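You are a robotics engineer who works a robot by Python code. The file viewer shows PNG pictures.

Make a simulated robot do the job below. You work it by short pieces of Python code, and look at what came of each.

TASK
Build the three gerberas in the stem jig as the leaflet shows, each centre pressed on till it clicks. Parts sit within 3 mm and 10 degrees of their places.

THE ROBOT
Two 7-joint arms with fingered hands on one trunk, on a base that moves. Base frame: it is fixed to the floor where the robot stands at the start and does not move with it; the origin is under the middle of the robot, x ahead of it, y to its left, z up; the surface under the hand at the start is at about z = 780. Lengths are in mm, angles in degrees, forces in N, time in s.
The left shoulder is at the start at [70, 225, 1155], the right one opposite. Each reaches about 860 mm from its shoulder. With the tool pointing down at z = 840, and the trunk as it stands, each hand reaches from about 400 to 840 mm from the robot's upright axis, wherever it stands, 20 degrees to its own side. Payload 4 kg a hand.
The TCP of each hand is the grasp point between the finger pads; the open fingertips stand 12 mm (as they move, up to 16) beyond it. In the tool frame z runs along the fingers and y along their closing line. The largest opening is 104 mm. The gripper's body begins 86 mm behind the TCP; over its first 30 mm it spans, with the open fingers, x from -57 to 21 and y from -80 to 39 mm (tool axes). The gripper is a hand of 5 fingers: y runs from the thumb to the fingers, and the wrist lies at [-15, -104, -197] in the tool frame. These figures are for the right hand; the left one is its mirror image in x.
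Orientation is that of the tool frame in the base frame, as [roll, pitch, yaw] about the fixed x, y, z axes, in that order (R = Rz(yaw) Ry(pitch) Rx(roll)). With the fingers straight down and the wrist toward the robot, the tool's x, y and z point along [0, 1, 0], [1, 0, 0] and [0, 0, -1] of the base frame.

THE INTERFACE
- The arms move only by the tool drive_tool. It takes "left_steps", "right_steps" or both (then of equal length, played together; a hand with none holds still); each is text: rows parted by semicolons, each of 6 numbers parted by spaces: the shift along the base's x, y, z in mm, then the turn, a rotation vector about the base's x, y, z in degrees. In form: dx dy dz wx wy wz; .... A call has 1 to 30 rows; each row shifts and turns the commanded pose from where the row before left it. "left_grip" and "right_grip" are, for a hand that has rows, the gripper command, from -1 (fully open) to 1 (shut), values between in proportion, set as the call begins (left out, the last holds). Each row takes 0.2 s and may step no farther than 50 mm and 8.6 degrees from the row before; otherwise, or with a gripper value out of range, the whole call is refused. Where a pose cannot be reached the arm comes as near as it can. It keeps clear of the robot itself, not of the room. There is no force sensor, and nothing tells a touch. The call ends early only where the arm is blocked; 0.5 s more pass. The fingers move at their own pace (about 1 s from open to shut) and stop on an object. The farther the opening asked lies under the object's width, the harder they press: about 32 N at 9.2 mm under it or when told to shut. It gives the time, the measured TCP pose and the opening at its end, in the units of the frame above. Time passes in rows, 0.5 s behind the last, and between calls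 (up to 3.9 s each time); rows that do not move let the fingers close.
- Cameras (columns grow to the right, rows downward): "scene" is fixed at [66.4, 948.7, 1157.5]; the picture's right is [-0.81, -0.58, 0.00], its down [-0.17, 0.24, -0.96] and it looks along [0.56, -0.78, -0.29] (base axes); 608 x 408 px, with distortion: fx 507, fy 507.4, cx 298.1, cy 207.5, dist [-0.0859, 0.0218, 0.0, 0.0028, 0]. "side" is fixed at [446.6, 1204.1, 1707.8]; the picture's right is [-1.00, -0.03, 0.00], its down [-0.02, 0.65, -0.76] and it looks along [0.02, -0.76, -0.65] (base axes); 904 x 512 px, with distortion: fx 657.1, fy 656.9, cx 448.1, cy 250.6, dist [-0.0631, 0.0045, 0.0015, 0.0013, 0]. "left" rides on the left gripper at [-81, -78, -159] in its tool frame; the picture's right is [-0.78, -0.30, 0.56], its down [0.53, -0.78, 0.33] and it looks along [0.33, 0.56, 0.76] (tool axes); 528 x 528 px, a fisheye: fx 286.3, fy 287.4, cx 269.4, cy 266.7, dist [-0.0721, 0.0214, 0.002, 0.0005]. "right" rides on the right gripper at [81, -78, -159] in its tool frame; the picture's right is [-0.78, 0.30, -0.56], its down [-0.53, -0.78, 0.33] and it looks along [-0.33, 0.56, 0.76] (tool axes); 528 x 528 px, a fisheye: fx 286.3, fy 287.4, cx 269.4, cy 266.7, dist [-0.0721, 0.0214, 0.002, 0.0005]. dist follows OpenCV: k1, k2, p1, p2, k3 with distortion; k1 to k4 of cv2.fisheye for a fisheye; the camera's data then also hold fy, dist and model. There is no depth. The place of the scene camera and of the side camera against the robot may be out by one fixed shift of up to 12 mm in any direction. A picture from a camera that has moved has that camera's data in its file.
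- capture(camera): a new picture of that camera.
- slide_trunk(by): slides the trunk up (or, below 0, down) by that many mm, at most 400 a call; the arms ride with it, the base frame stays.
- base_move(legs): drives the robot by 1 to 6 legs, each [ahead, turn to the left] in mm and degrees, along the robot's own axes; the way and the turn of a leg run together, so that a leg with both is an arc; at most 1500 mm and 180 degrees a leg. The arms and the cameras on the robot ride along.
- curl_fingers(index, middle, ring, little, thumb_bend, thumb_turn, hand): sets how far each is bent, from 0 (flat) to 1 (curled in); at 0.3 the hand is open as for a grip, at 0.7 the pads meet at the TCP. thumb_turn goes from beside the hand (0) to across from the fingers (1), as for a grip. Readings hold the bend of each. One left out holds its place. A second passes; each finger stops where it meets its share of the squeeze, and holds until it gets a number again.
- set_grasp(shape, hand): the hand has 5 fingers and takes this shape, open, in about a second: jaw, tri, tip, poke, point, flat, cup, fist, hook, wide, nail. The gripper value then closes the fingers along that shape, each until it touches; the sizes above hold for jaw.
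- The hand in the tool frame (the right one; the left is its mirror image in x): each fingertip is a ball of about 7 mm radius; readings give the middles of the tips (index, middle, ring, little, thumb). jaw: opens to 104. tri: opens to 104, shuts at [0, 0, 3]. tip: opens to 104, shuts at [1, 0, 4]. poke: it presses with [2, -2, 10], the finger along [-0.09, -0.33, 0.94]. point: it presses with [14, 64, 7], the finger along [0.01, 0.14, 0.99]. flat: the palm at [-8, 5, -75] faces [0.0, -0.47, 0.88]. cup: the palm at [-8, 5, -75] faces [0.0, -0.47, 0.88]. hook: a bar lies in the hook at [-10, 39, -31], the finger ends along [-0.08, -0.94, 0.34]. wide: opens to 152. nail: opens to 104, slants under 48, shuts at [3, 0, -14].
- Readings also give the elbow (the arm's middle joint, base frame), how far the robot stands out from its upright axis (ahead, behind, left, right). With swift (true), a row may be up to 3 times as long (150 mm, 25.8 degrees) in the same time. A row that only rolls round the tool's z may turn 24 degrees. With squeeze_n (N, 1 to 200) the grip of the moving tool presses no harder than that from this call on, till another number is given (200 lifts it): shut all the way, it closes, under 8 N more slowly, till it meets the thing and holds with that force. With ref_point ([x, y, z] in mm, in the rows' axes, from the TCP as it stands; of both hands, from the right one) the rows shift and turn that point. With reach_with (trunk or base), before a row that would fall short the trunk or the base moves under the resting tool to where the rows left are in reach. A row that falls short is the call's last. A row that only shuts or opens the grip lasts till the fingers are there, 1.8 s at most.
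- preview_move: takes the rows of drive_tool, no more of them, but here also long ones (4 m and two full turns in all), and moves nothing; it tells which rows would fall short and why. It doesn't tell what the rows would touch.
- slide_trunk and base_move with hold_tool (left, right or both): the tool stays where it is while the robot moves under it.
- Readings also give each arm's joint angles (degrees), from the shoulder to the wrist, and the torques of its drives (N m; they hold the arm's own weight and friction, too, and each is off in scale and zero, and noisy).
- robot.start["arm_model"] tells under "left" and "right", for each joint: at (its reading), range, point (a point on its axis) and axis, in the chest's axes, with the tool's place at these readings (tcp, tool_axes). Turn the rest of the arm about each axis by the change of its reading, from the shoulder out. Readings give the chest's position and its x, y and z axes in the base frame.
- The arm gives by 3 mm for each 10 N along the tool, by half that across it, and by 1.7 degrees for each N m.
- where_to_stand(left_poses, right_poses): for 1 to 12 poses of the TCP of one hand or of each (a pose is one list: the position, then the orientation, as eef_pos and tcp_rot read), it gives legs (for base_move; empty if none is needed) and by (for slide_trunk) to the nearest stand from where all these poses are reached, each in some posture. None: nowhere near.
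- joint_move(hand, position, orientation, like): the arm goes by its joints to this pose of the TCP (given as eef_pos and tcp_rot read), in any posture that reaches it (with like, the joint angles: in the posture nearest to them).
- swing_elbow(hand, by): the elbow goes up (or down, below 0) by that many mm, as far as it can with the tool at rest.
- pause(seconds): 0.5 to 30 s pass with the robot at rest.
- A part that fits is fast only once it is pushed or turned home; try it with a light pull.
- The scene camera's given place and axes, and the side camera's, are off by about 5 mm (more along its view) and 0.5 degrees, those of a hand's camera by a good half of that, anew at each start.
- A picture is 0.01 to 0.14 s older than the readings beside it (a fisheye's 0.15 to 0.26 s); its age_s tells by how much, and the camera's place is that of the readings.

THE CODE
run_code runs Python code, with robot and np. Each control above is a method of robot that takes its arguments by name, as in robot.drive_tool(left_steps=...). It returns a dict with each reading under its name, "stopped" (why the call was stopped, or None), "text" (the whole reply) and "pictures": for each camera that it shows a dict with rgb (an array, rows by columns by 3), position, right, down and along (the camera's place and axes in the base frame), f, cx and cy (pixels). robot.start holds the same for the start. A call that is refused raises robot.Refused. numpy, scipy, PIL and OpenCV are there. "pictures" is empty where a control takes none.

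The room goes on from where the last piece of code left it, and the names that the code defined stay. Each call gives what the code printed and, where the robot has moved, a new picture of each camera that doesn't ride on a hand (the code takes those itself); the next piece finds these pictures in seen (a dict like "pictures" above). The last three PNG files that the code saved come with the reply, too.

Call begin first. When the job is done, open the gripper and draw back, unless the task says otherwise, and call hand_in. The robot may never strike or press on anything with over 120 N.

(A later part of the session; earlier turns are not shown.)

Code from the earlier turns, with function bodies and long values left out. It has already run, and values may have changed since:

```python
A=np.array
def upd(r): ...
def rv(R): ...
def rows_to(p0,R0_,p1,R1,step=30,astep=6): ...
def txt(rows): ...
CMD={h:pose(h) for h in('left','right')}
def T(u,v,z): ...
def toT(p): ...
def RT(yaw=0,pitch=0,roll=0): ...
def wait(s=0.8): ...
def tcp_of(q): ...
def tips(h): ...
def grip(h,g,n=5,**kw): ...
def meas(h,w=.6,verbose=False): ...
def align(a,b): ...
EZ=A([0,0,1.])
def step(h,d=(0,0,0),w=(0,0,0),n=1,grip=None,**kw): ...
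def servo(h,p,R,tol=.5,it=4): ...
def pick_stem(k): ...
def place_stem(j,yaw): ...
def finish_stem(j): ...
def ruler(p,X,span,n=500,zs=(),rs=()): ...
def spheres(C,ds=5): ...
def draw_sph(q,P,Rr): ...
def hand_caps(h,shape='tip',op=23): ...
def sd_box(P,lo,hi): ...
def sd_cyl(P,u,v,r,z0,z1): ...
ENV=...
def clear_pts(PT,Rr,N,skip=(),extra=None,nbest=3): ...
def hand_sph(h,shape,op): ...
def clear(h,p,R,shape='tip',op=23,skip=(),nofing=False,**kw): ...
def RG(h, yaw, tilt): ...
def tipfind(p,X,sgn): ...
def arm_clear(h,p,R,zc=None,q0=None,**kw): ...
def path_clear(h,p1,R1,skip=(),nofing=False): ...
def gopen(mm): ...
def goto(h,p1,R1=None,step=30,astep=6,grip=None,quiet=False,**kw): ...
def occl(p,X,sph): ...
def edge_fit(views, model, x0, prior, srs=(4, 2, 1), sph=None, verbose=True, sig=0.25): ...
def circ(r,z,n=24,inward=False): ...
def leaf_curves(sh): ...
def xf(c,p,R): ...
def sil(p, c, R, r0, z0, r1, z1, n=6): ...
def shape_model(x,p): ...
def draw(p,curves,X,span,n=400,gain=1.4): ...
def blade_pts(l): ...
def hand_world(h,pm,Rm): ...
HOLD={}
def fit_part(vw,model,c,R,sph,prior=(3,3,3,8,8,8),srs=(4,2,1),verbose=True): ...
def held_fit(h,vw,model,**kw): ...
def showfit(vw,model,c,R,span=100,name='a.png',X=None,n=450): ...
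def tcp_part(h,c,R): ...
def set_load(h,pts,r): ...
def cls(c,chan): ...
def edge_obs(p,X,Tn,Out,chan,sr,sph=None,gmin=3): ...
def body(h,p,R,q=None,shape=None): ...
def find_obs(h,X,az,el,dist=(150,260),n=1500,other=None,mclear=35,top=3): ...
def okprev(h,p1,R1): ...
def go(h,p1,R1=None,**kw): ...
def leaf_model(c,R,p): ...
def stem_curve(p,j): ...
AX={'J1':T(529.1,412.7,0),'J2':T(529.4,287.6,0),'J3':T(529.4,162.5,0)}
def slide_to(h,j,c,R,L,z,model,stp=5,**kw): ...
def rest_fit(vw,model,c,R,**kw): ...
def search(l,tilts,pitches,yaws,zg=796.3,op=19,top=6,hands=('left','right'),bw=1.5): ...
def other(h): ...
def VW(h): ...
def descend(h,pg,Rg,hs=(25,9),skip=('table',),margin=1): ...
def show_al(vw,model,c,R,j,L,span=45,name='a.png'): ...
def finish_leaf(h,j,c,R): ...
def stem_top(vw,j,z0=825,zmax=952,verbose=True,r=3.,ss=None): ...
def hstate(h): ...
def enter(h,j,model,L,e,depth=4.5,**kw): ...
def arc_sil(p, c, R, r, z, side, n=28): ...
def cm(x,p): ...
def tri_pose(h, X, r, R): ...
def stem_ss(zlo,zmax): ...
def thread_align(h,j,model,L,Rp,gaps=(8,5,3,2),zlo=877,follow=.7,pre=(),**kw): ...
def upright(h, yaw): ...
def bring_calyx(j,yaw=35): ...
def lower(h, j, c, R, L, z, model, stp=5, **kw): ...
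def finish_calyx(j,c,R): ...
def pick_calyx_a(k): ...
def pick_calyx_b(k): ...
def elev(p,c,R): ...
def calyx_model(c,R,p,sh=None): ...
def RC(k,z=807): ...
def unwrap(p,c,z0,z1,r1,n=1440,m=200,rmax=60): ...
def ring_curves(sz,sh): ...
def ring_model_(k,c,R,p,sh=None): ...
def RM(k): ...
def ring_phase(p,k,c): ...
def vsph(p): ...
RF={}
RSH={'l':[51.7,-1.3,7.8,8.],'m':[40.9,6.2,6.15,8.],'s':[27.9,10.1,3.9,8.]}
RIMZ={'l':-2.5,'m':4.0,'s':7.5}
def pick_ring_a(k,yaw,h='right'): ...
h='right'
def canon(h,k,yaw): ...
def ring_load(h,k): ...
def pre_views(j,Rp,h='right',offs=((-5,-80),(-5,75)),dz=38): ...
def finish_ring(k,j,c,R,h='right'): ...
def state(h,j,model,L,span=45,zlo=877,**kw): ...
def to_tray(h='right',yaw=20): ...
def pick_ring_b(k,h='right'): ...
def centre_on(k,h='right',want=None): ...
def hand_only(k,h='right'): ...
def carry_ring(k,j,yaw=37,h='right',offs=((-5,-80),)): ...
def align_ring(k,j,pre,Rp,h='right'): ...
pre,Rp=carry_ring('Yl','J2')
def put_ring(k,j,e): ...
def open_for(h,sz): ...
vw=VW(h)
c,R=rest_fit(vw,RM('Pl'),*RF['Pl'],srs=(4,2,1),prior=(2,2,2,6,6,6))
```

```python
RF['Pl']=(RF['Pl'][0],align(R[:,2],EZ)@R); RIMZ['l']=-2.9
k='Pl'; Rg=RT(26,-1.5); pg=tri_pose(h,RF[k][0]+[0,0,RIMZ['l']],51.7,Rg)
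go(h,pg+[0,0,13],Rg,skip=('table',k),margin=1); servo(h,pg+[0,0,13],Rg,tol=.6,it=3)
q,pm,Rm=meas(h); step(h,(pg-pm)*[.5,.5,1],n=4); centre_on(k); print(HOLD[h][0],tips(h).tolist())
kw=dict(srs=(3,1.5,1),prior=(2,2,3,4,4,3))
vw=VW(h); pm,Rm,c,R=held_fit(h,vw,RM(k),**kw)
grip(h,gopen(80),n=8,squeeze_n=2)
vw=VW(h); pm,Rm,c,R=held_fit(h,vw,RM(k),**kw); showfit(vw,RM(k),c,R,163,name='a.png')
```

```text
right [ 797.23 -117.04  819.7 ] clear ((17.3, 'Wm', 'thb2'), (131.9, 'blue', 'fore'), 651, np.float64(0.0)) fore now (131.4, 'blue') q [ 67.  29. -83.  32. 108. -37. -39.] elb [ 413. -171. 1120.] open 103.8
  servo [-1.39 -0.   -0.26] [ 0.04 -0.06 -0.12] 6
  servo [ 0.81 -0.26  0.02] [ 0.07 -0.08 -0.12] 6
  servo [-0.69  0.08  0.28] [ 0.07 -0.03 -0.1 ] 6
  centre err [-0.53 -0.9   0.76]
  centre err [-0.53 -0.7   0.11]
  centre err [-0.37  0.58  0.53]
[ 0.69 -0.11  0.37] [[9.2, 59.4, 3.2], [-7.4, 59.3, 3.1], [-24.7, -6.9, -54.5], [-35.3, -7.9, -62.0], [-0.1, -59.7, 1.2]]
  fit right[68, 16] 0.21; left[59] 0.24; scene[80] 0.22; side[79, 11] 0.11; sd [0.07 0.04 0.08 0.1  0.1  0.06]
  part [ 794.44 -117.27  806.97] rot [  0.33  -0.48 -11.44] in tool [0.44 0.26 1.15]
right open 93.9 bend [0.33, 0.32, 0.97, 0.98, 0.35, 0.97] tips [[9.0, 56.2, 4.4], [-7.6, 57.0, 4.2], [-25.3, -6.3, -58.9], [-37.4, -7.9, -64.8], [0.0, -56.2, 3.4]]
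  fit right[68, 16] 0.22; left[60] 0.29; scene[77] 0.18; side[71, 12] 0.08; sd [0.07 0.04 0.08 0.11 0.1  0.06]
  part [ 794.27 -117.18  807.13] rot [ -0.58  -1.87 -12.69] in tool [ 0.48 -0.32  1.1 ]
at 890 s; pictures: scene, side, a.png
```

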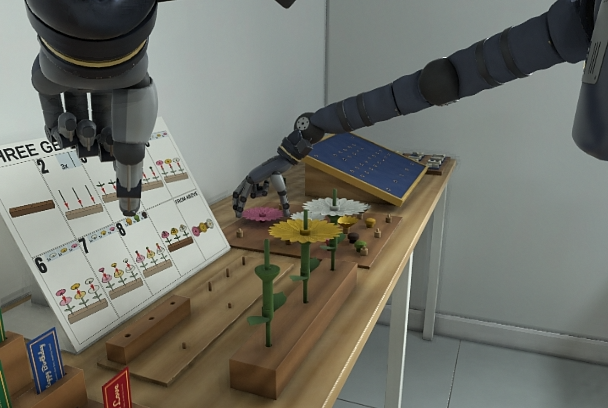

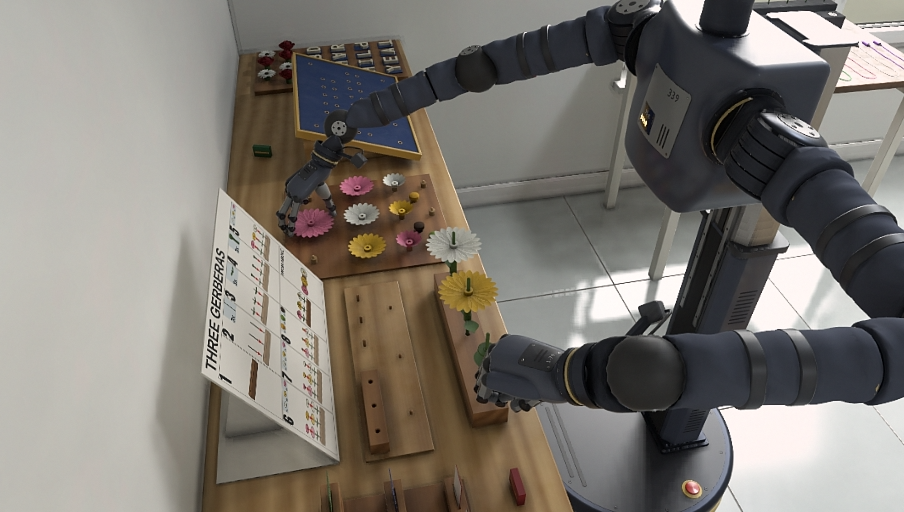

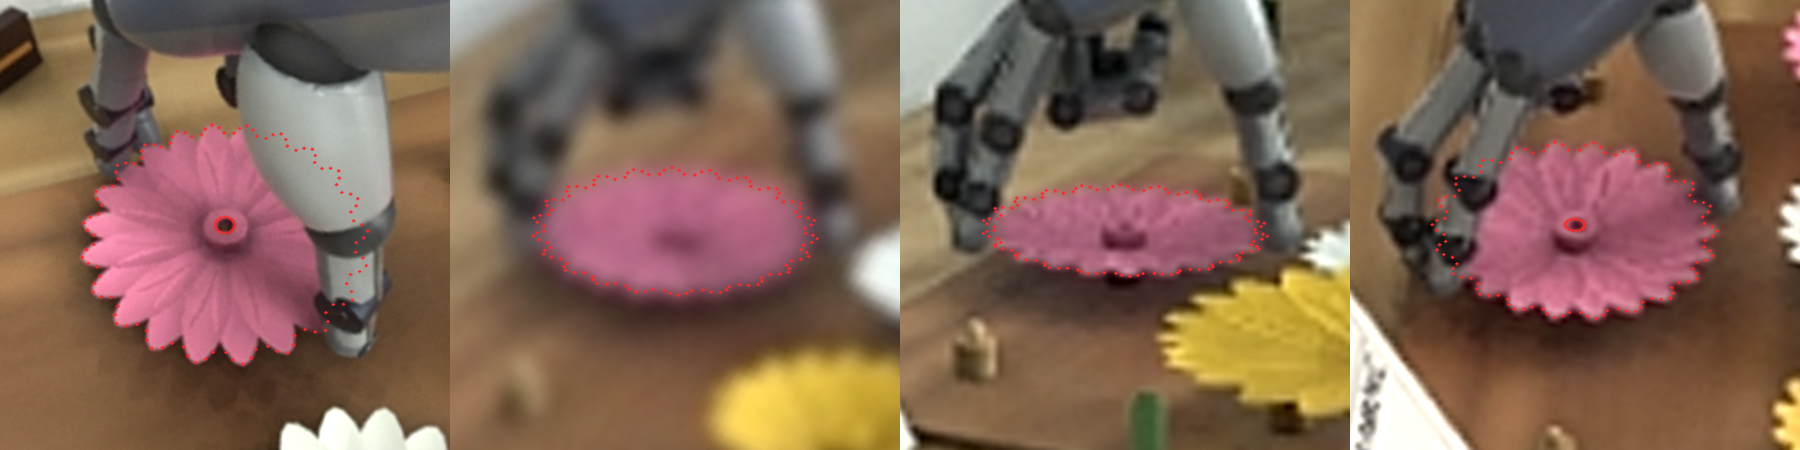

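```python
def chk(k,z0,h='right',tmax=6):
    vw=VW(h); pm,Rm,c,R=held_fit(h,vw,RM(k),srs=(3,1.5,1),prior=(2,2,3,4,4,3)); showfit(vw,RM(k),c,R,RSH[k[1]][0]*2+60,name='a.png')
    ax=HOLD[h][1][:,2]; print('   axis in tool (deg)',np.degrees(ax[:2]).round(1))
    if abs(HOLD[h][0][2]-z0)>1.8 or np.degrees(np.hypot(*ax[:2]))>tmax: raise RuntimeError('slipped')
z0=HOLD[h][0][2]
grip(h,gopen(80),n=3,squeeze_n=3.5); chk(k,z0)
step(h,(0,0,4),n=4); chk(k,z0)
step(h,(0,0,6),n=4); chk(k,z0)
step(h,(0,0,20),n=4); chk(k,z0); wait(2); chk(k,z0); print(tips(h).tolist())
```

```text
right open 96.9 bend [0.33, 0.32, 0.99, 1.0, 0.32, 0.97] tips [[9.0, 56.2, 4.4], [-7.6, 57.0, 4.2], [-24.9, -6.8, -60.8], [-37.3, -7.1, -66.8], [-0.6, -54.7, 2.9]]
  fit right[67, 16] 0.20; left[62] 0.26; scene[81] 0.21; side[69, 12] 0.10; sd [0.07 0.05 0.08 0.11 0.1  0.06]
  part [ 794.24 -117.26  807.07] rot [  0.34  -2.47 -12.74] in tool [ 0.48 -0.26  1.67]
   axis in tool (deg) [ 1.  -0.8]
  fit right[68, 16] 0.16; left[58] 0.24; scene[79] 0.22; side[69, 15] 0.09; sd [0.06 0.04 0.08 0.11 0.1  0.06]
  part [ 794.06 -117.08  808.84] rot [ -1.48  -4.27 -12.91] in tool [ 0.5  -0.29  3.09]
   axis in tool (deg) [ 3.5 -1.4]
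Traceback (most recent call last):
  File "code116", line 7, in <module>
    step(h,(0,0,4),n=4); chk(k,z0)
                         ~~~^^^^^^
  File "code116", line 4, in chk
    if abs(HOLD[h][0][2]-z0)>1.8 or np.degrees(np.hypot(*ax[:2]))>tmax: raise RuntimeError('slipped')
                                                                        ^^^^^^^^^^^^^^^^^^^^^^^^^^^^^
RuntimeError: slipped
at 893 s; pictures: scene, side, a.png
```

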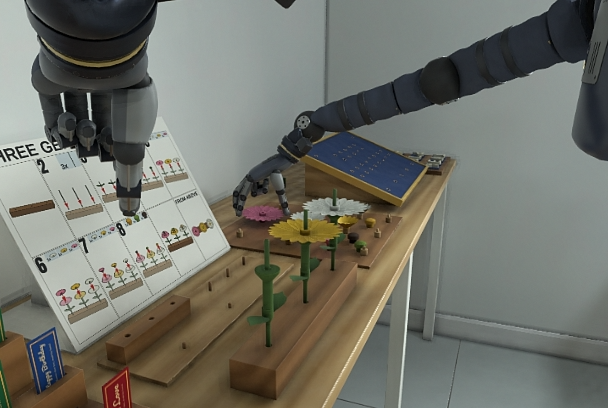

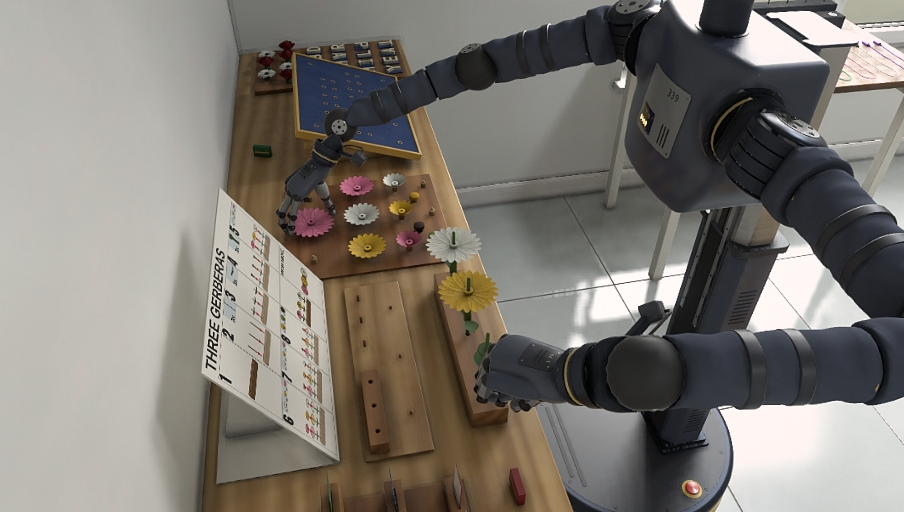

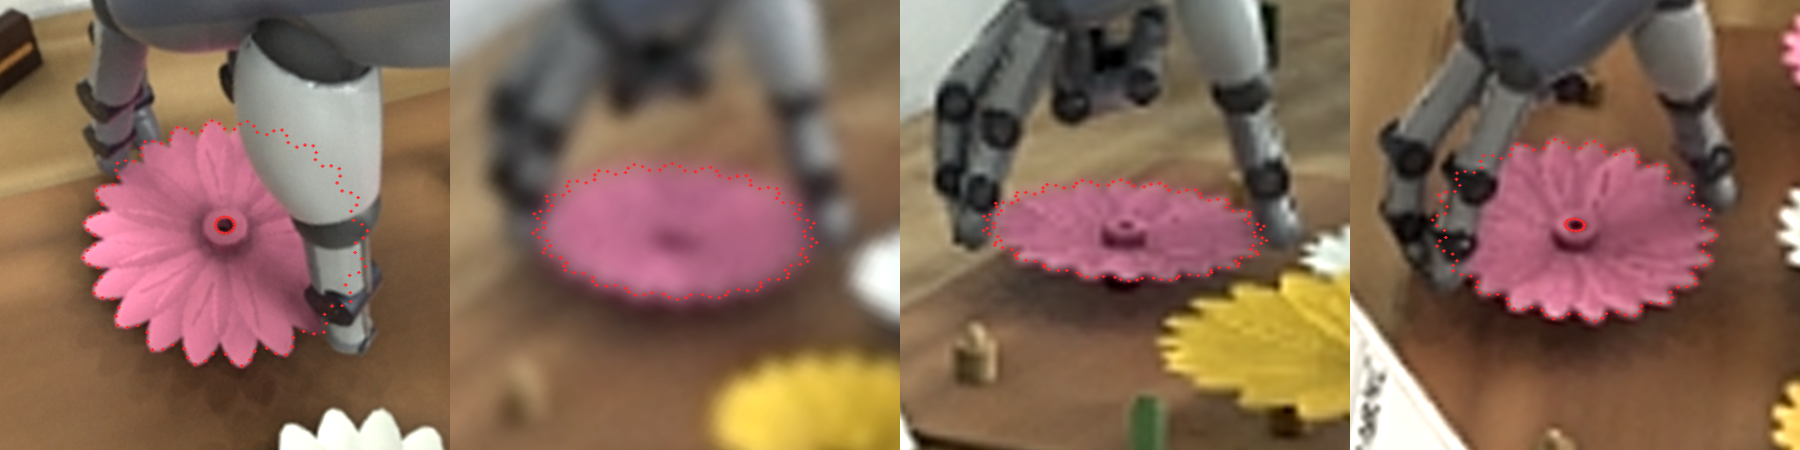

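```python
step(h,(0,0,-2.5),n=3); grip(h,-1,n=6)
vw=VW(h); c,R=rest_fit(vw,RM(k),RF[k][0],align(HOLD[h][1][:,2],EZ)@np.eye(3)@np.eye(3) if False else align((tcp_of(vw[0])[1]@HOLD[h][1])[:,2],EZ)@tcp_of(vw[0])[1]@HOLD[h][1],srs=(4,2,1),prior=(2,2,2,6,6,6))
RF[k]=(RF[k][0],align(R[:,2],EZ)@R)
pm,Rm=tcp_of(vw[0]); want=A([.6,-1.0,.3]); e=RF[k][0]-Rm@want-pm; print('move',toT(e)); step(h,e,n=3)
vw=VW(h); pm,Rm=tcp_of(vw[0]); HOLD[h]=(Rm.T@(c-pm),Rm.T@R); pm,Rm,c,R=held_fit(h,vw,RM(k),**kw); print('peg in tool',Rm.T@(RF[k][0]-pm))
grip(h,gopen(80),n=8,squeeze_n=2)
vw=VW(h); pm,Rm,c,R=held_fit(h,vw,RM(k),**kw); showfit(vw,RM(k),c,R,163,name='a.png'); print('off pin',toT(c-R[:,2]*6-RF[k][0])[:2])
```

```text
right open 101.9 bend [0.3, 0.3, 0.95, 0.96, 0.29, 0.97] tips [[9.1, 58.9, 3.2], [-7.9, 59.4, 3.8], [-25.8, -6.7, -56.0], [-35.4, -6.9, -62.0], [-0.1, -60.3, 2.5]]
  fit right[70, 16] 0.21; left[62] 0.25; scene[78] 0.18; side[80, 11] 0.09; sd [0.07 0.04 0.08 0.1  0.1  0.06]
  rest [ 794.7  -117.24  806.95] rot [ -0.09   1.17 -13.52]
move [ 2.14  0.72 -2.72]
  fit right[68, 16] 0.18; left[65] 0.27; scene[45] 0.29; side[75, 11] 0.09; sd [0.08 0.04 0.09 0.11 0.11 0.06]
  part [ 794.56 -117.24  806.8 ] rot [  0.3   -0.19 -13.65] in tool [ 0.46 -1.89  0.04]
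peg in tool [ 0.78 -1.08 -0.04]
right open 93.2 bend [0.33, 0.32, 0.97, 0.98, 0.36, 0.98] tips [[9.0, 55.2, 4.2], [-8.6, 56.3, 4.5], [-25.1, -6.1, -58.1], [-36.7, -8.4, -65.3], [-0.4, -56.1, 1.8]]
  fit right[67, 16] 0.21; left[54] 0.29; scene[81] 0.17; side[70, 16] 0.09; sd [0.07 0.04 0.08 0.11 0.11 0.06]
  part [ 795.17 -116.47  807.65] rot [ -4.54  -3.96 -13.96] in tool [ 0.77 -1.02 -0.72]
off pin [ 0.36 -0.39]
at 903 s; pictures: scene, side, a.png
```

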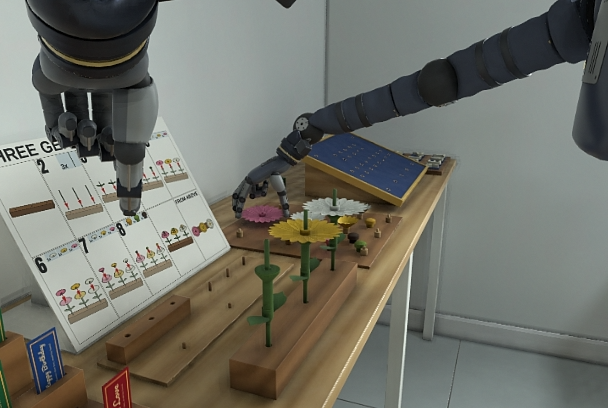

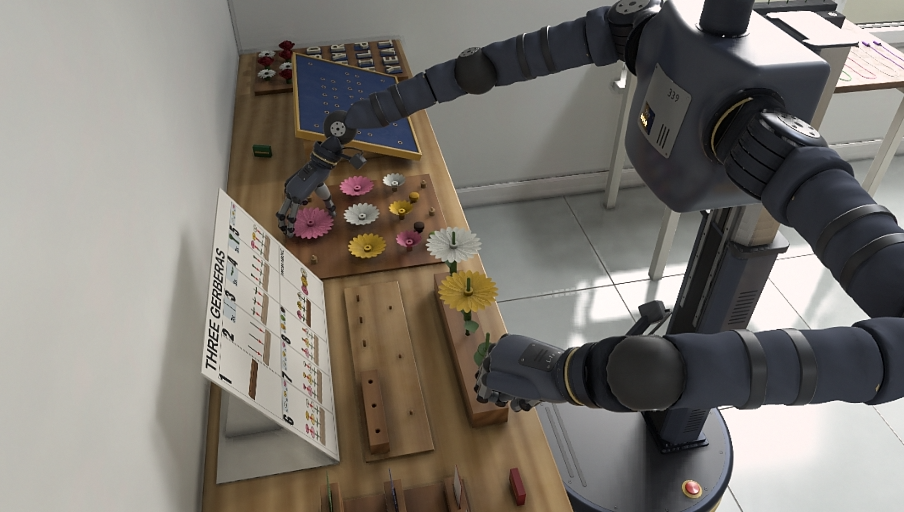

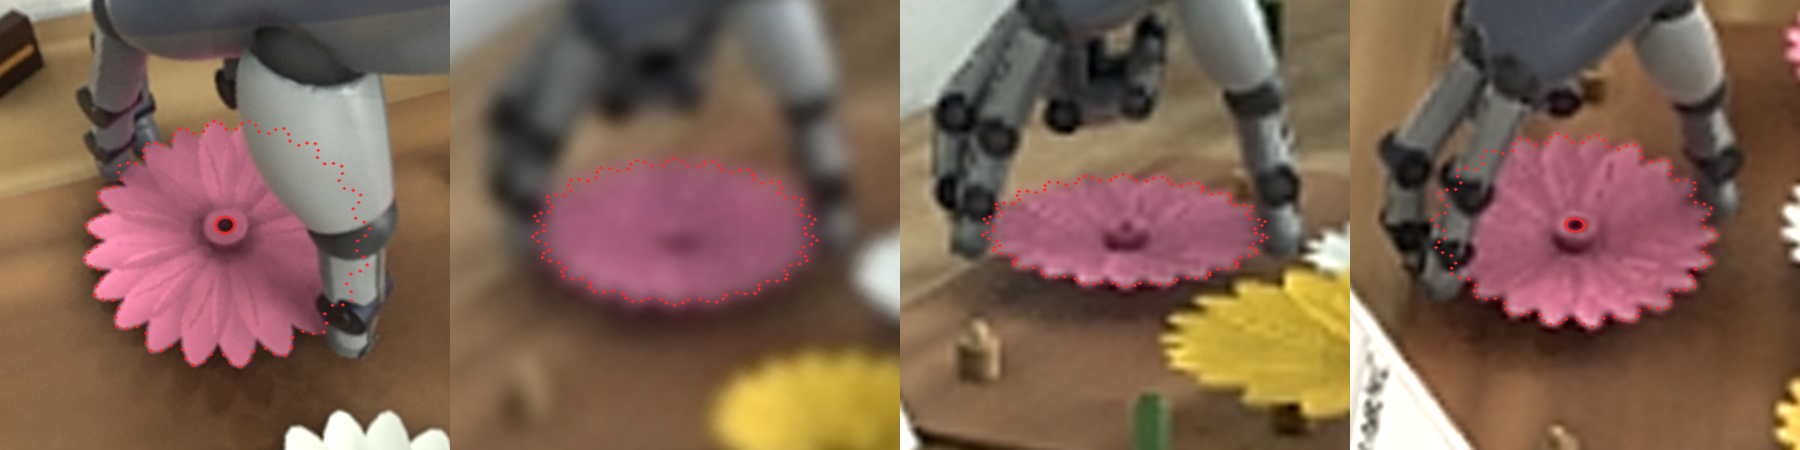

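```python
def level_on_pin(k,h='right'):
    vw=VW(h); pm,Rm,c,R=held_fit(h,vw,RM(k),srs=(3,1.5,1),prior=(2,2,3,4,4,3)); W=align(R[:,2],EZ)
    tgt=RF[k][0]*[1,1,0]+[0,0,max(c[2],807.3)]; d=tgt+W@(pm-c)-pm; print('  level',toT(d),toT(rv(W))); step(h,d,rv(W),n=4)
def chk(k,z0,h='right',tmax=10):
    vw=VW(h); pm,Rm,c,R=held_fit(h,vw,RM(k),srs=(3,1.5,1),prior=(2,2,3,4,4,3)); showfit(vw,RM(k),c,R,RSH[k[1]][0]*2+60,name='a.png')
    ax=HOLD[h][1][:,2]; print('   axis in tool (deg)',np.degrees(ax[:2]).round(1))
    if abs(HOLD[h][0][2]-z0)>2 or np.degrees(np.hypot(*ax[:2]))>tmax: raise RuntimeError('slipped')
z0=HOLD[h][0][2]; level_on_pin(k); chk(k,z0)
step(h,(0,0,4),n=4); chk(k,z0)
step(h,(0,0,6),n=4); chk(k,z0); print(tips(h).tolist())
```

```text
fit right[70, 16] 0.19; left[54] 0.27; scene[78] 0.20; side[70, 16] 0.08; sd [0.07 0.04 0.08 0.11 0.11 0.06]
  part [ 795.15 -116.49  807.67] rot [ -4.67  -3.94 -13.95] in tool [ 0.77 -1.05 -0.74]
  level [-0.05 -0.04 -0.09] [5.11 3.33 0.  ]
  fit right[67, 16] 0.18; left[59] 0.23; scene[81] 0.20; side[76, 15] 0.10; sd [0.06 0.04 0.08 0.11 0.11 0.06]
  part [ 795.15 -116.57  807.81] rot [ -2.63  -2.28 -14.43] in tool [ 0.65 -0.96 -0.55]
   axis in tool (deg) [7.8 0.4]
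  fit right[70, 16] 0.19; left[62] 0.25; scene[81] 0.21; side[80, 16] 0.11; sd [0.06 0.04 0.08 0.11 0.1  0.06]
  part [ 795.3  -116.02  810.46] rot [ -2.63  -3.57 -14.91] in tool [ 0.99 -0.95  0.49]
   axis in tool (deg) [ 8.6 -0.8]
  fit right[68, 16] 0.19; left[66] 0.28; scene[85] 0.20; side[82, 16] 0.11; sd [0.06 0.04 0.08 0.12 0.11 0.06]
  part [ 795.4  -116.82  816.64] rot [ -3.01  -4.03 -14.38] in tool [ 0.48 -0.91  0.56]
   axis in tool (deg) [ 9.1 -1. ]
[[9.0, 55.2, 4.2], [-7.8, 56.8, 3.9], [-25.1, -6.1, -58.1], [-36.7, -8.4, -65.3], [-0.5, -56.4, 3.5]]
at 908 s; pictures: scene, side, a.png
```

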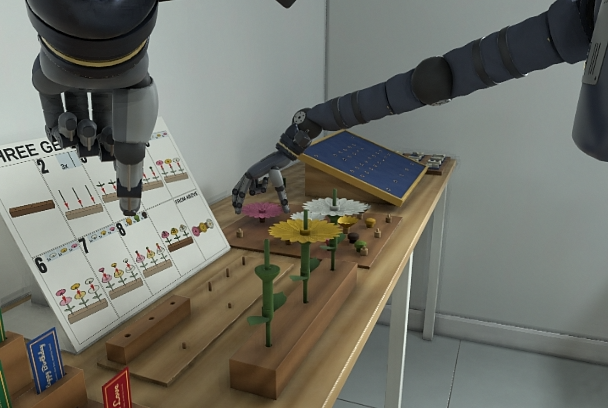

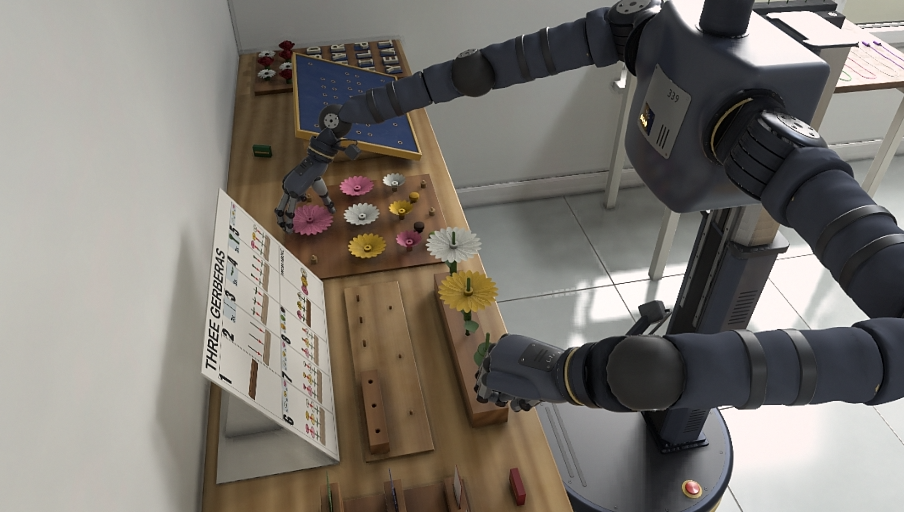

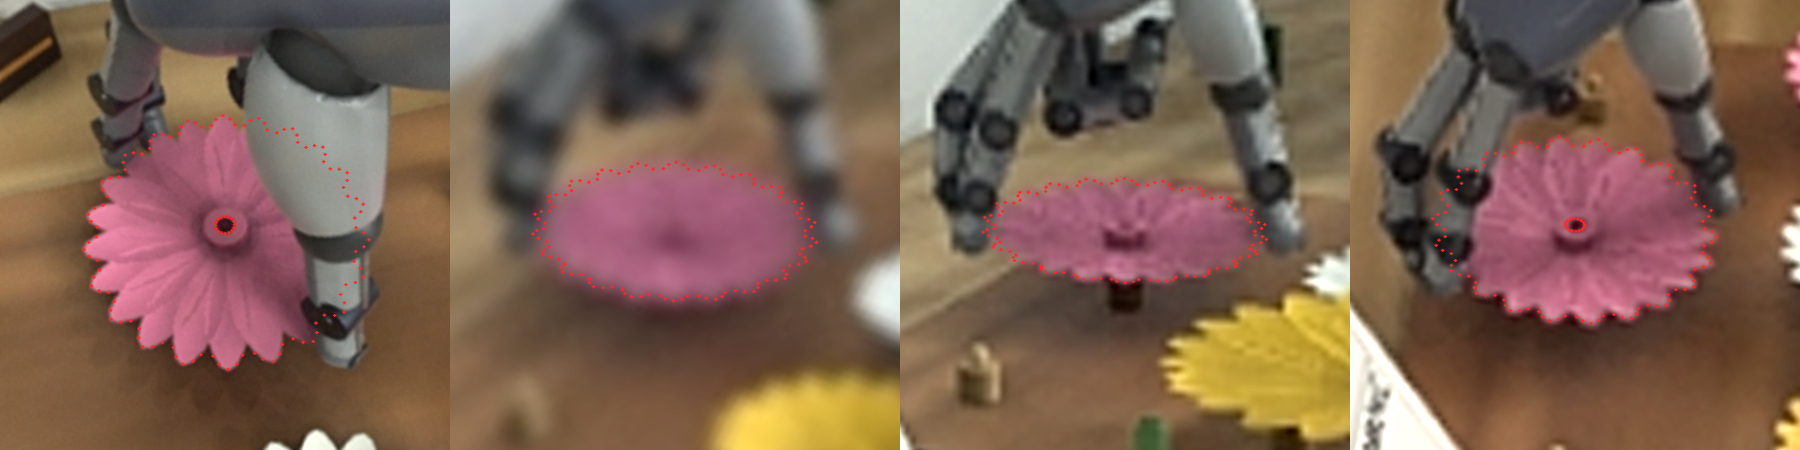

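```python
wait(4); chk(k,.5,tmax=13); wait(4); chk(k,.5,tmax=13)
step(h,(0,0,3),n=1); step(h,(0,0,-3),n=1); chk(k,.5,tmax=13); print(tips(h).tolist())
```

```text
fit right[68, 16] 0.18; left[61] 0.21; scene[85] 0.16; side[77, 16] 0.10; sd [0.06 0.04 0.08 0.11 0.11 0.06]
  part [ 795.36 -116.64  816.98] rot [ -5.34  -5.18 -14.77] in tool [ 0.67 -0.8   0.15]
   axis in tool (deg) [11.7 -0.7]
  fit right[68, 16] 0.17; left[66] 0.24; scene[86] 0.17; side[80, 16] 0.10; sd [0.06 0.04 0.08 0.11 0.11 0.06]
  part [ 795.39 -116.63  816.98] rot [ -5.33  -5.23 -14.74] in tool [ 0.68 -0.77  0.15]
   axis in tool (deg) [11.7 -0.7]
  fit right[67, 16] 0.17; left[63] 0.25; scene[86] 0.16; side[79, 16] 0.10; sd [0.06 0.04 0.07 0.11 0.11 0.06]
  part [ 795.32 -116.43  817.2 ] rot [ -5.33  -5.24 -14.74] in tool [ 0.68 -0.76  0.16]
   axis in tool (deg) [11.7 -0.7]
[[9.0, 55.2, 4.2], [-8.7, 55.7, 3.1], [-25.1, -6.1, -58.1], [-36.7, -8.4, -65.3], [1.0, -55.9, 2.7]]
at 919 s; pictures: scene, side, a.png
```

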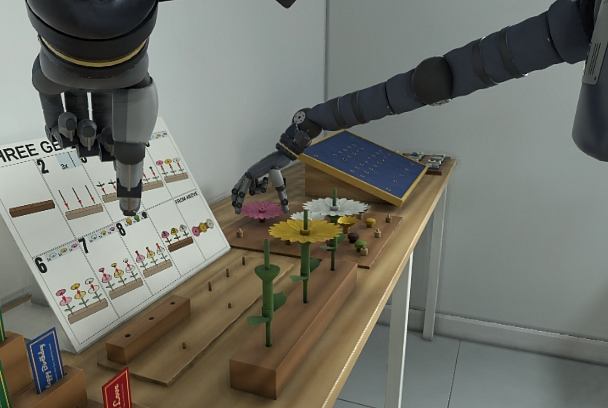

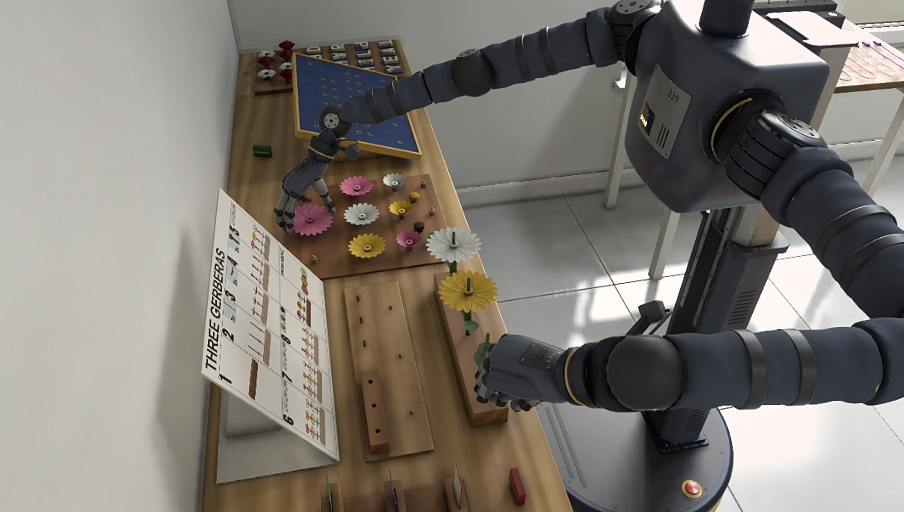

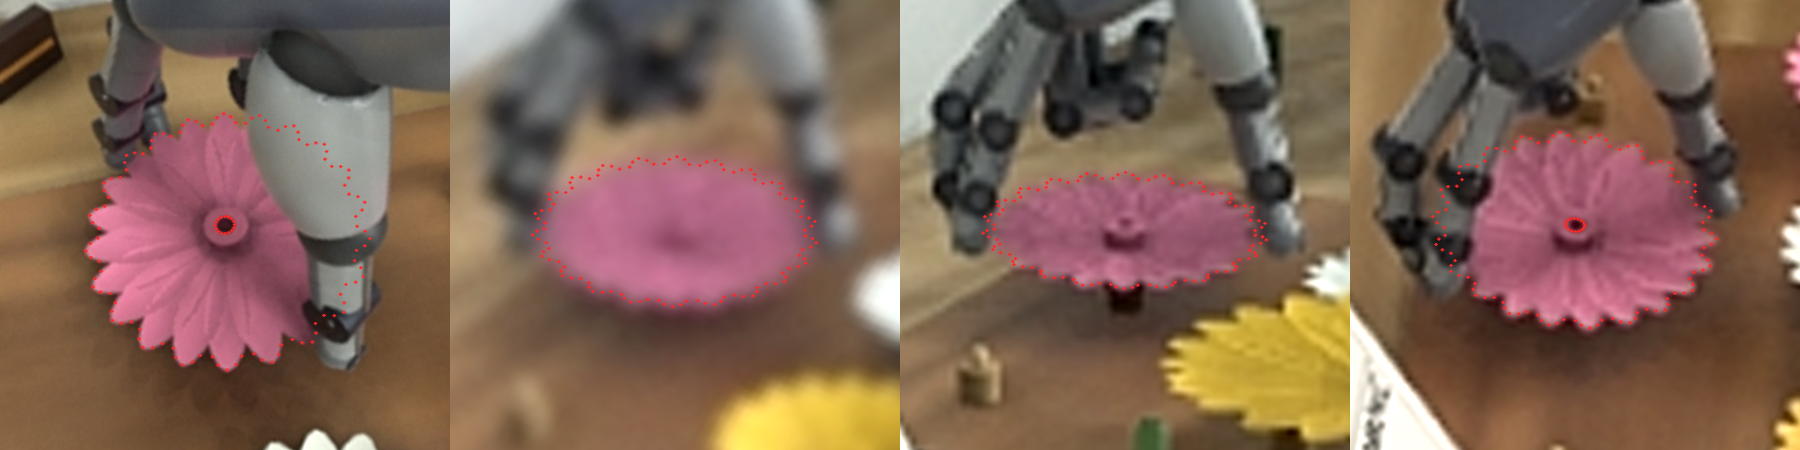

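```python
step(h,(0,0,15),n=5); chk(k,.2,tmax=14)
ENV.pop('Pl',None); ring_load(h,k); q,pm,Rm=meas(h); c=pm+Rm@HOLD[h][0]
Rp=canon(h,k,30); go(h,*tcp_part(h,T(770,-100,860),Rp),step=8,margin=3); chk(k,.2,tmax=14)
Rp=canon(h,k,37); p1,R1=tcp_part(h,AX['J1']+[0,0,931],Rp); print(arm_clear(h,p1,R1)); 
rows=rows_to(*CMD[h],T(600,100,1020),R1,45,8)+rows_to(T(600,100,1020),R1,p1+[0,0,70],R1,45,8)+rows_to(p1+[0,0,70],R1,p1,R1,45,8); print(robot.preview_move(right_steps=txt(rows))['text'][:200])
```

```text
fit right[68, 16] 0.15; left[71] 0.29; scene[82] 0.19; side[84, 16] 0.12; sd [0.06 0.04 0.08 0.11 0.11 0.06]
  part [ 794.8  -117.12  831.41] rot [ -3.86  -4.01 -14.76] in tool [ 0.18 -1.01  0.44]
   axis in tool (deg) [ 9.8 -0.5]
right [770.61 -99.49 861.2 ] clear ((24.3, 'Wm', 'thb2'), (139.2, 'blue', 'fore'), 662, np.float64(0.0)) fore now (149.0, 'blue') q [ 69.  33. -78.  38. 110. -49. -40.] elb [ 407. -188. 1135.] open 95.0
  fit right[68, 16] 0.18; left[69] 0.24; scene[48] 0.24; side[74, 15] 0.11; sd [0.06 0.04 0.08 0.12 0.12 0.06]
  part [769.74 -99.16 860.57] rot [-1.05 -0.8  -8.52] in tool [ 0.27 -1.18  0.23]
   axis in tool (deg) [ 9.8 -0.4]
(array([ 76.29,  -2.64, -95.27,  88.27,  45.95, -60.84,  72.01]), np.float64(0.008267315580965277), array([ 458.31,    8.21, 1154.98]), (133.9, 'stem2', 'fore'))
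every row is in reach
right fingertips at the last pose, as now bent (base frame): [[450.0, 573.0, 927.0], [463.0, 562.0, 925.0], [439.0, 499.0, 984.0], [447.0, 489.0, 988.0], [379.0, 486.0, 929.0]]
at 924 s; pictures: scene, side, a.png
```

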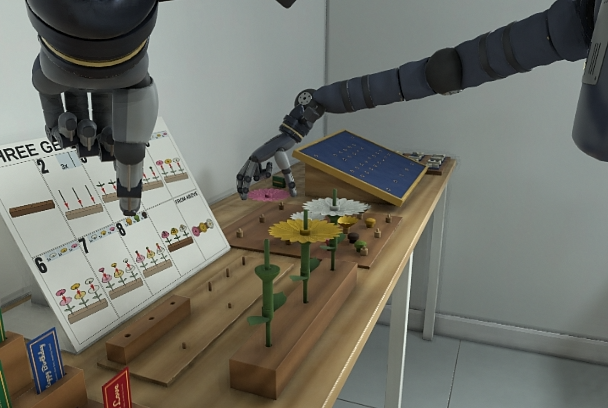

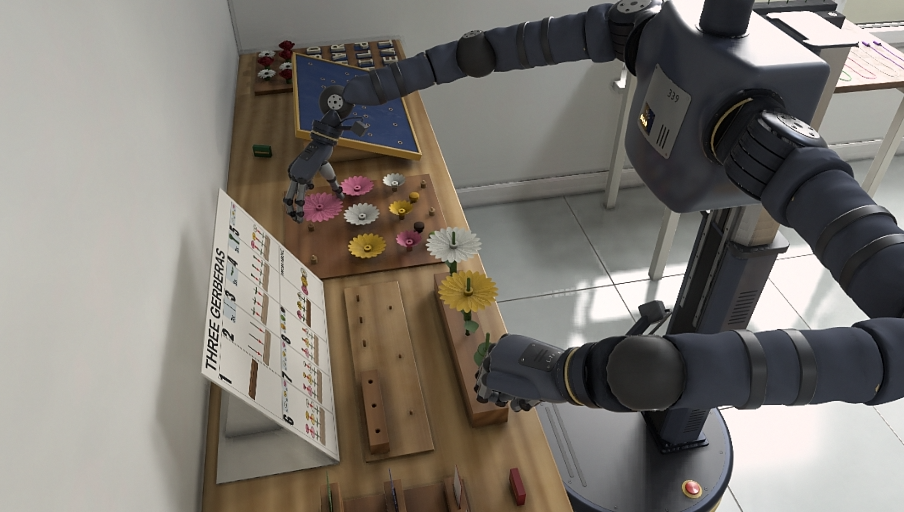

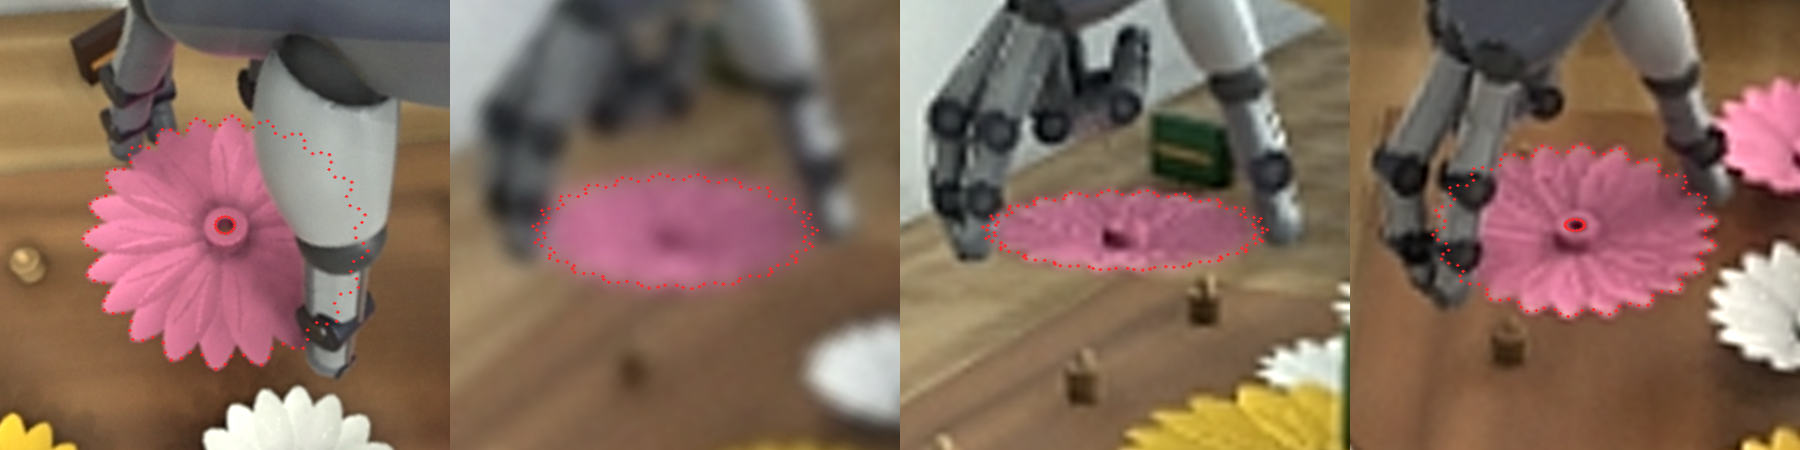

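```python
pre,Rp=carry_ring('Pl','J1')
vw,c,R,e=align_ring('Pl','J1',pre,Rp)
```

```text
right [740.49 -99.41 920.1 ] clear ((47.4, 'Wm', 'thb2'), (171.6, 'blue', 'fore'), 651, np.float64(0.0)) fore now (197.2, 'blue') q [ 74.  45. -83.  60. 106. -49. -26.] elb [ 373. -244. 1171.] open 95.0
right [ 689.21  -60.04 1019.5 ] clear ((106.6, 'Wm', 'load'), (221.3, 'blue', 'fore'), 608, np.float64(0.0)) fore now (270.3, 'blue') q [ 84.  54. -84.  83.  99. -54.  -5.] elb [ 346. -282. 1212.] open 95.0
  fit right[67, 16] 0.17; left[44] 0.22; scene[43] 0.22; side[73] 0.13; sd [0.05 0.05 0.07 0.1  0.11 0.06]
  part [ 687.72  -60.29 1019.41] rot [-1.58 -1.06 -7.83] in tool [ 0.08 -1.02  0.31]
right [ 525.43  332.57 1020.9 ] clear ((51.6, 'stem2', 'load'), (212.5, 'stem3', 'fore'), 197, np.float64(0.0)) fore now (212.8, 'stem3') q [ 86.  13. -90. 106.  56. -65.  72.] elb [ 464.  -81. 1209.] open 95.2
right [523.67 332.07 995.4 ] clear ((30.2, 'stem2', 'load'), (193.3, 'stem3', 'fore'), 202, np.float64(0.0)) fore now (194.2, 'stem3') q [ 84.  13. -93. 106.  53. -62.  74.] elb [ 465.  -79. 1201.] open 95.2
  stem [529.39 412.51] [528.44 412.87] | right n23 +0.08; left n9 -0.42; scene n17 +0.13; side n12 +0.20 sd [0.08 0.11]
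  fit right[66, 15] 0.22; left[95] 0.37; scene[42] 0.34; side[68, 16] 0.16; sd [0.05 0.05 0.06 0.1  0.1  0.06]
  part [523.38 332.11 995.33] rot [-2.91 -2.09 -8.54] in tool [ 0.18 -1.23  0.64]
  stem [529.27 412.43] [528.38 412.8 ] | right n23 +0.08; scene n18 -0.01; side n12 +0.15 sd [0.08 0.13]
right [530.08 413.45 993.6 ] clear ((32.2, 'stem2', 'load'), (184.4, 'stem2', 'fore'), 127, np.float64(0.0)) fore now (183.9, 'stem3') q [ 82.   0. -91.  92.  54. -60.  73.] elb [ 466.  -11. 1186.] open 95.2
right [530.6 412.6 980.3] clear ((48.5, 'calJ1', 'load'), (171.8, 'stem2', 'fore'), 130, np.float64(0.0)) fore now (172.7, 'stem2') q [ 80.   0. -92.  92.  52. -60.  73.] elb [ 465.  -10. 1177.] open 95.2
  fit right[67, 14] 0.20; left[86, 9] 0.42; scene[85] 0.26; side[54, 16] 0.20; sd [0.05 0.05 0.06 0.09 0.09 0.06]
  part [528.69 411.5  979.8 ] rot [-0.35  0.15 -8.15] in tool [ 0.34 -1.25  0.59]
  stem [529.29 412.39] [528.49 412.9 ] | left n1 -1.35; scene n25 -0.05; right n21 +0.08; scene n18 -0.01; side n11 +0.23 sd [0.06 0.09]
  MOUTH err [ -0.17   1.46 -12.5 ] turn [ 0.19 -0.41 -0.03]
  fit right[67, 16] 0.20; left[93, 9] 0.42; scene[87] 0.26; side[52, 16] 0.15; sd [0.05 0.05 0.06 0.08 0.09 0.06]
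  part [527.99 414.34 975.93] rot [-0.38  0.24 -7.88] in tool [ 0.28 -1.32  0.72]
  stem [529.31 412.47] [528.51 412.93] | left n4 -1.85; scene n23 -0.01; right n22 +0.09; scene n20 +0.02; side n11 +0.21 sd [0.06 0.09]
  MOUTH err [ 0.56 -1.36 -8.63] turn [ 0.23 -0.5  -0.3 ]
  fit right[68, 15] 0.24; left[101, 10] 0.36; scene[86] 0.39; side[50, 16] 0.15; sd [0.06 0.05 0.07 0.11 0.1  0.06]
  part [528.74 413.69 972.16] rot [-0.09  0.3  -7.9 ] in tool [ 0.3  -1.53  0.4 ]
  stem [529.3  412.46] [528.51 412.93] | left n4 -0.98; scene n18 -0.01; right n22 +0.09; scene n18 +0.04; side n11 +0.21 sd [0.07 0.1 ]
  MOUTH err [-0.18 -0.75 -4.86] turn [-0.07 -0.54 -0.28]
  fit right[66, 15] 0.24; left[97, 9] 0.41; scene[84] 0.32; side[51, 16] 0.13; sd [0.05 0.05 0.06 0.09 0.09 0.06]
  part [528.72 413.59 970.34] rot [-0.28  0.08 -7.87] in tool [ 0.23 -1.37  0.5 ]
  stem [529.24 412.41] [528.48 412.88] | scene n20 -0.03; right n22 +0.08; scene n18 -0.03; side n11 +0.21 sd [0.07 0.1 ]
  MOUTH err [-0.22 -0.66 -3.04] turn [ 0.13 -0.32 -0.32]
  fit right[67, 16] 0.19; left[94, 9] 0.42; scene[84] 0.32; side[52, 16] 0.13; sd [0.05 0.05 0.07 0.11 0.1  0.06]
  part [528.4  412.79 968.84] rot [-0.28  0.19 -7.88] in tool [ 0.18 -1.29  0.85]
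  stem [529.33 412.43] [528.47 412.89] | left n4 -0.96; scene n20 -0.01; right n21 +0.08; scene n18 +0.04; side n11 +0.22 sd [0.07 0.1 ]
  MOUTH err [ 0.1   0.14 -1.54] turn [ 0.13 -0.46 -0.31]
[ 0.06  0.08 -1.54] [15, 23, None, None]
at 945 s; pictures: scene, side, b.png, a.png
```

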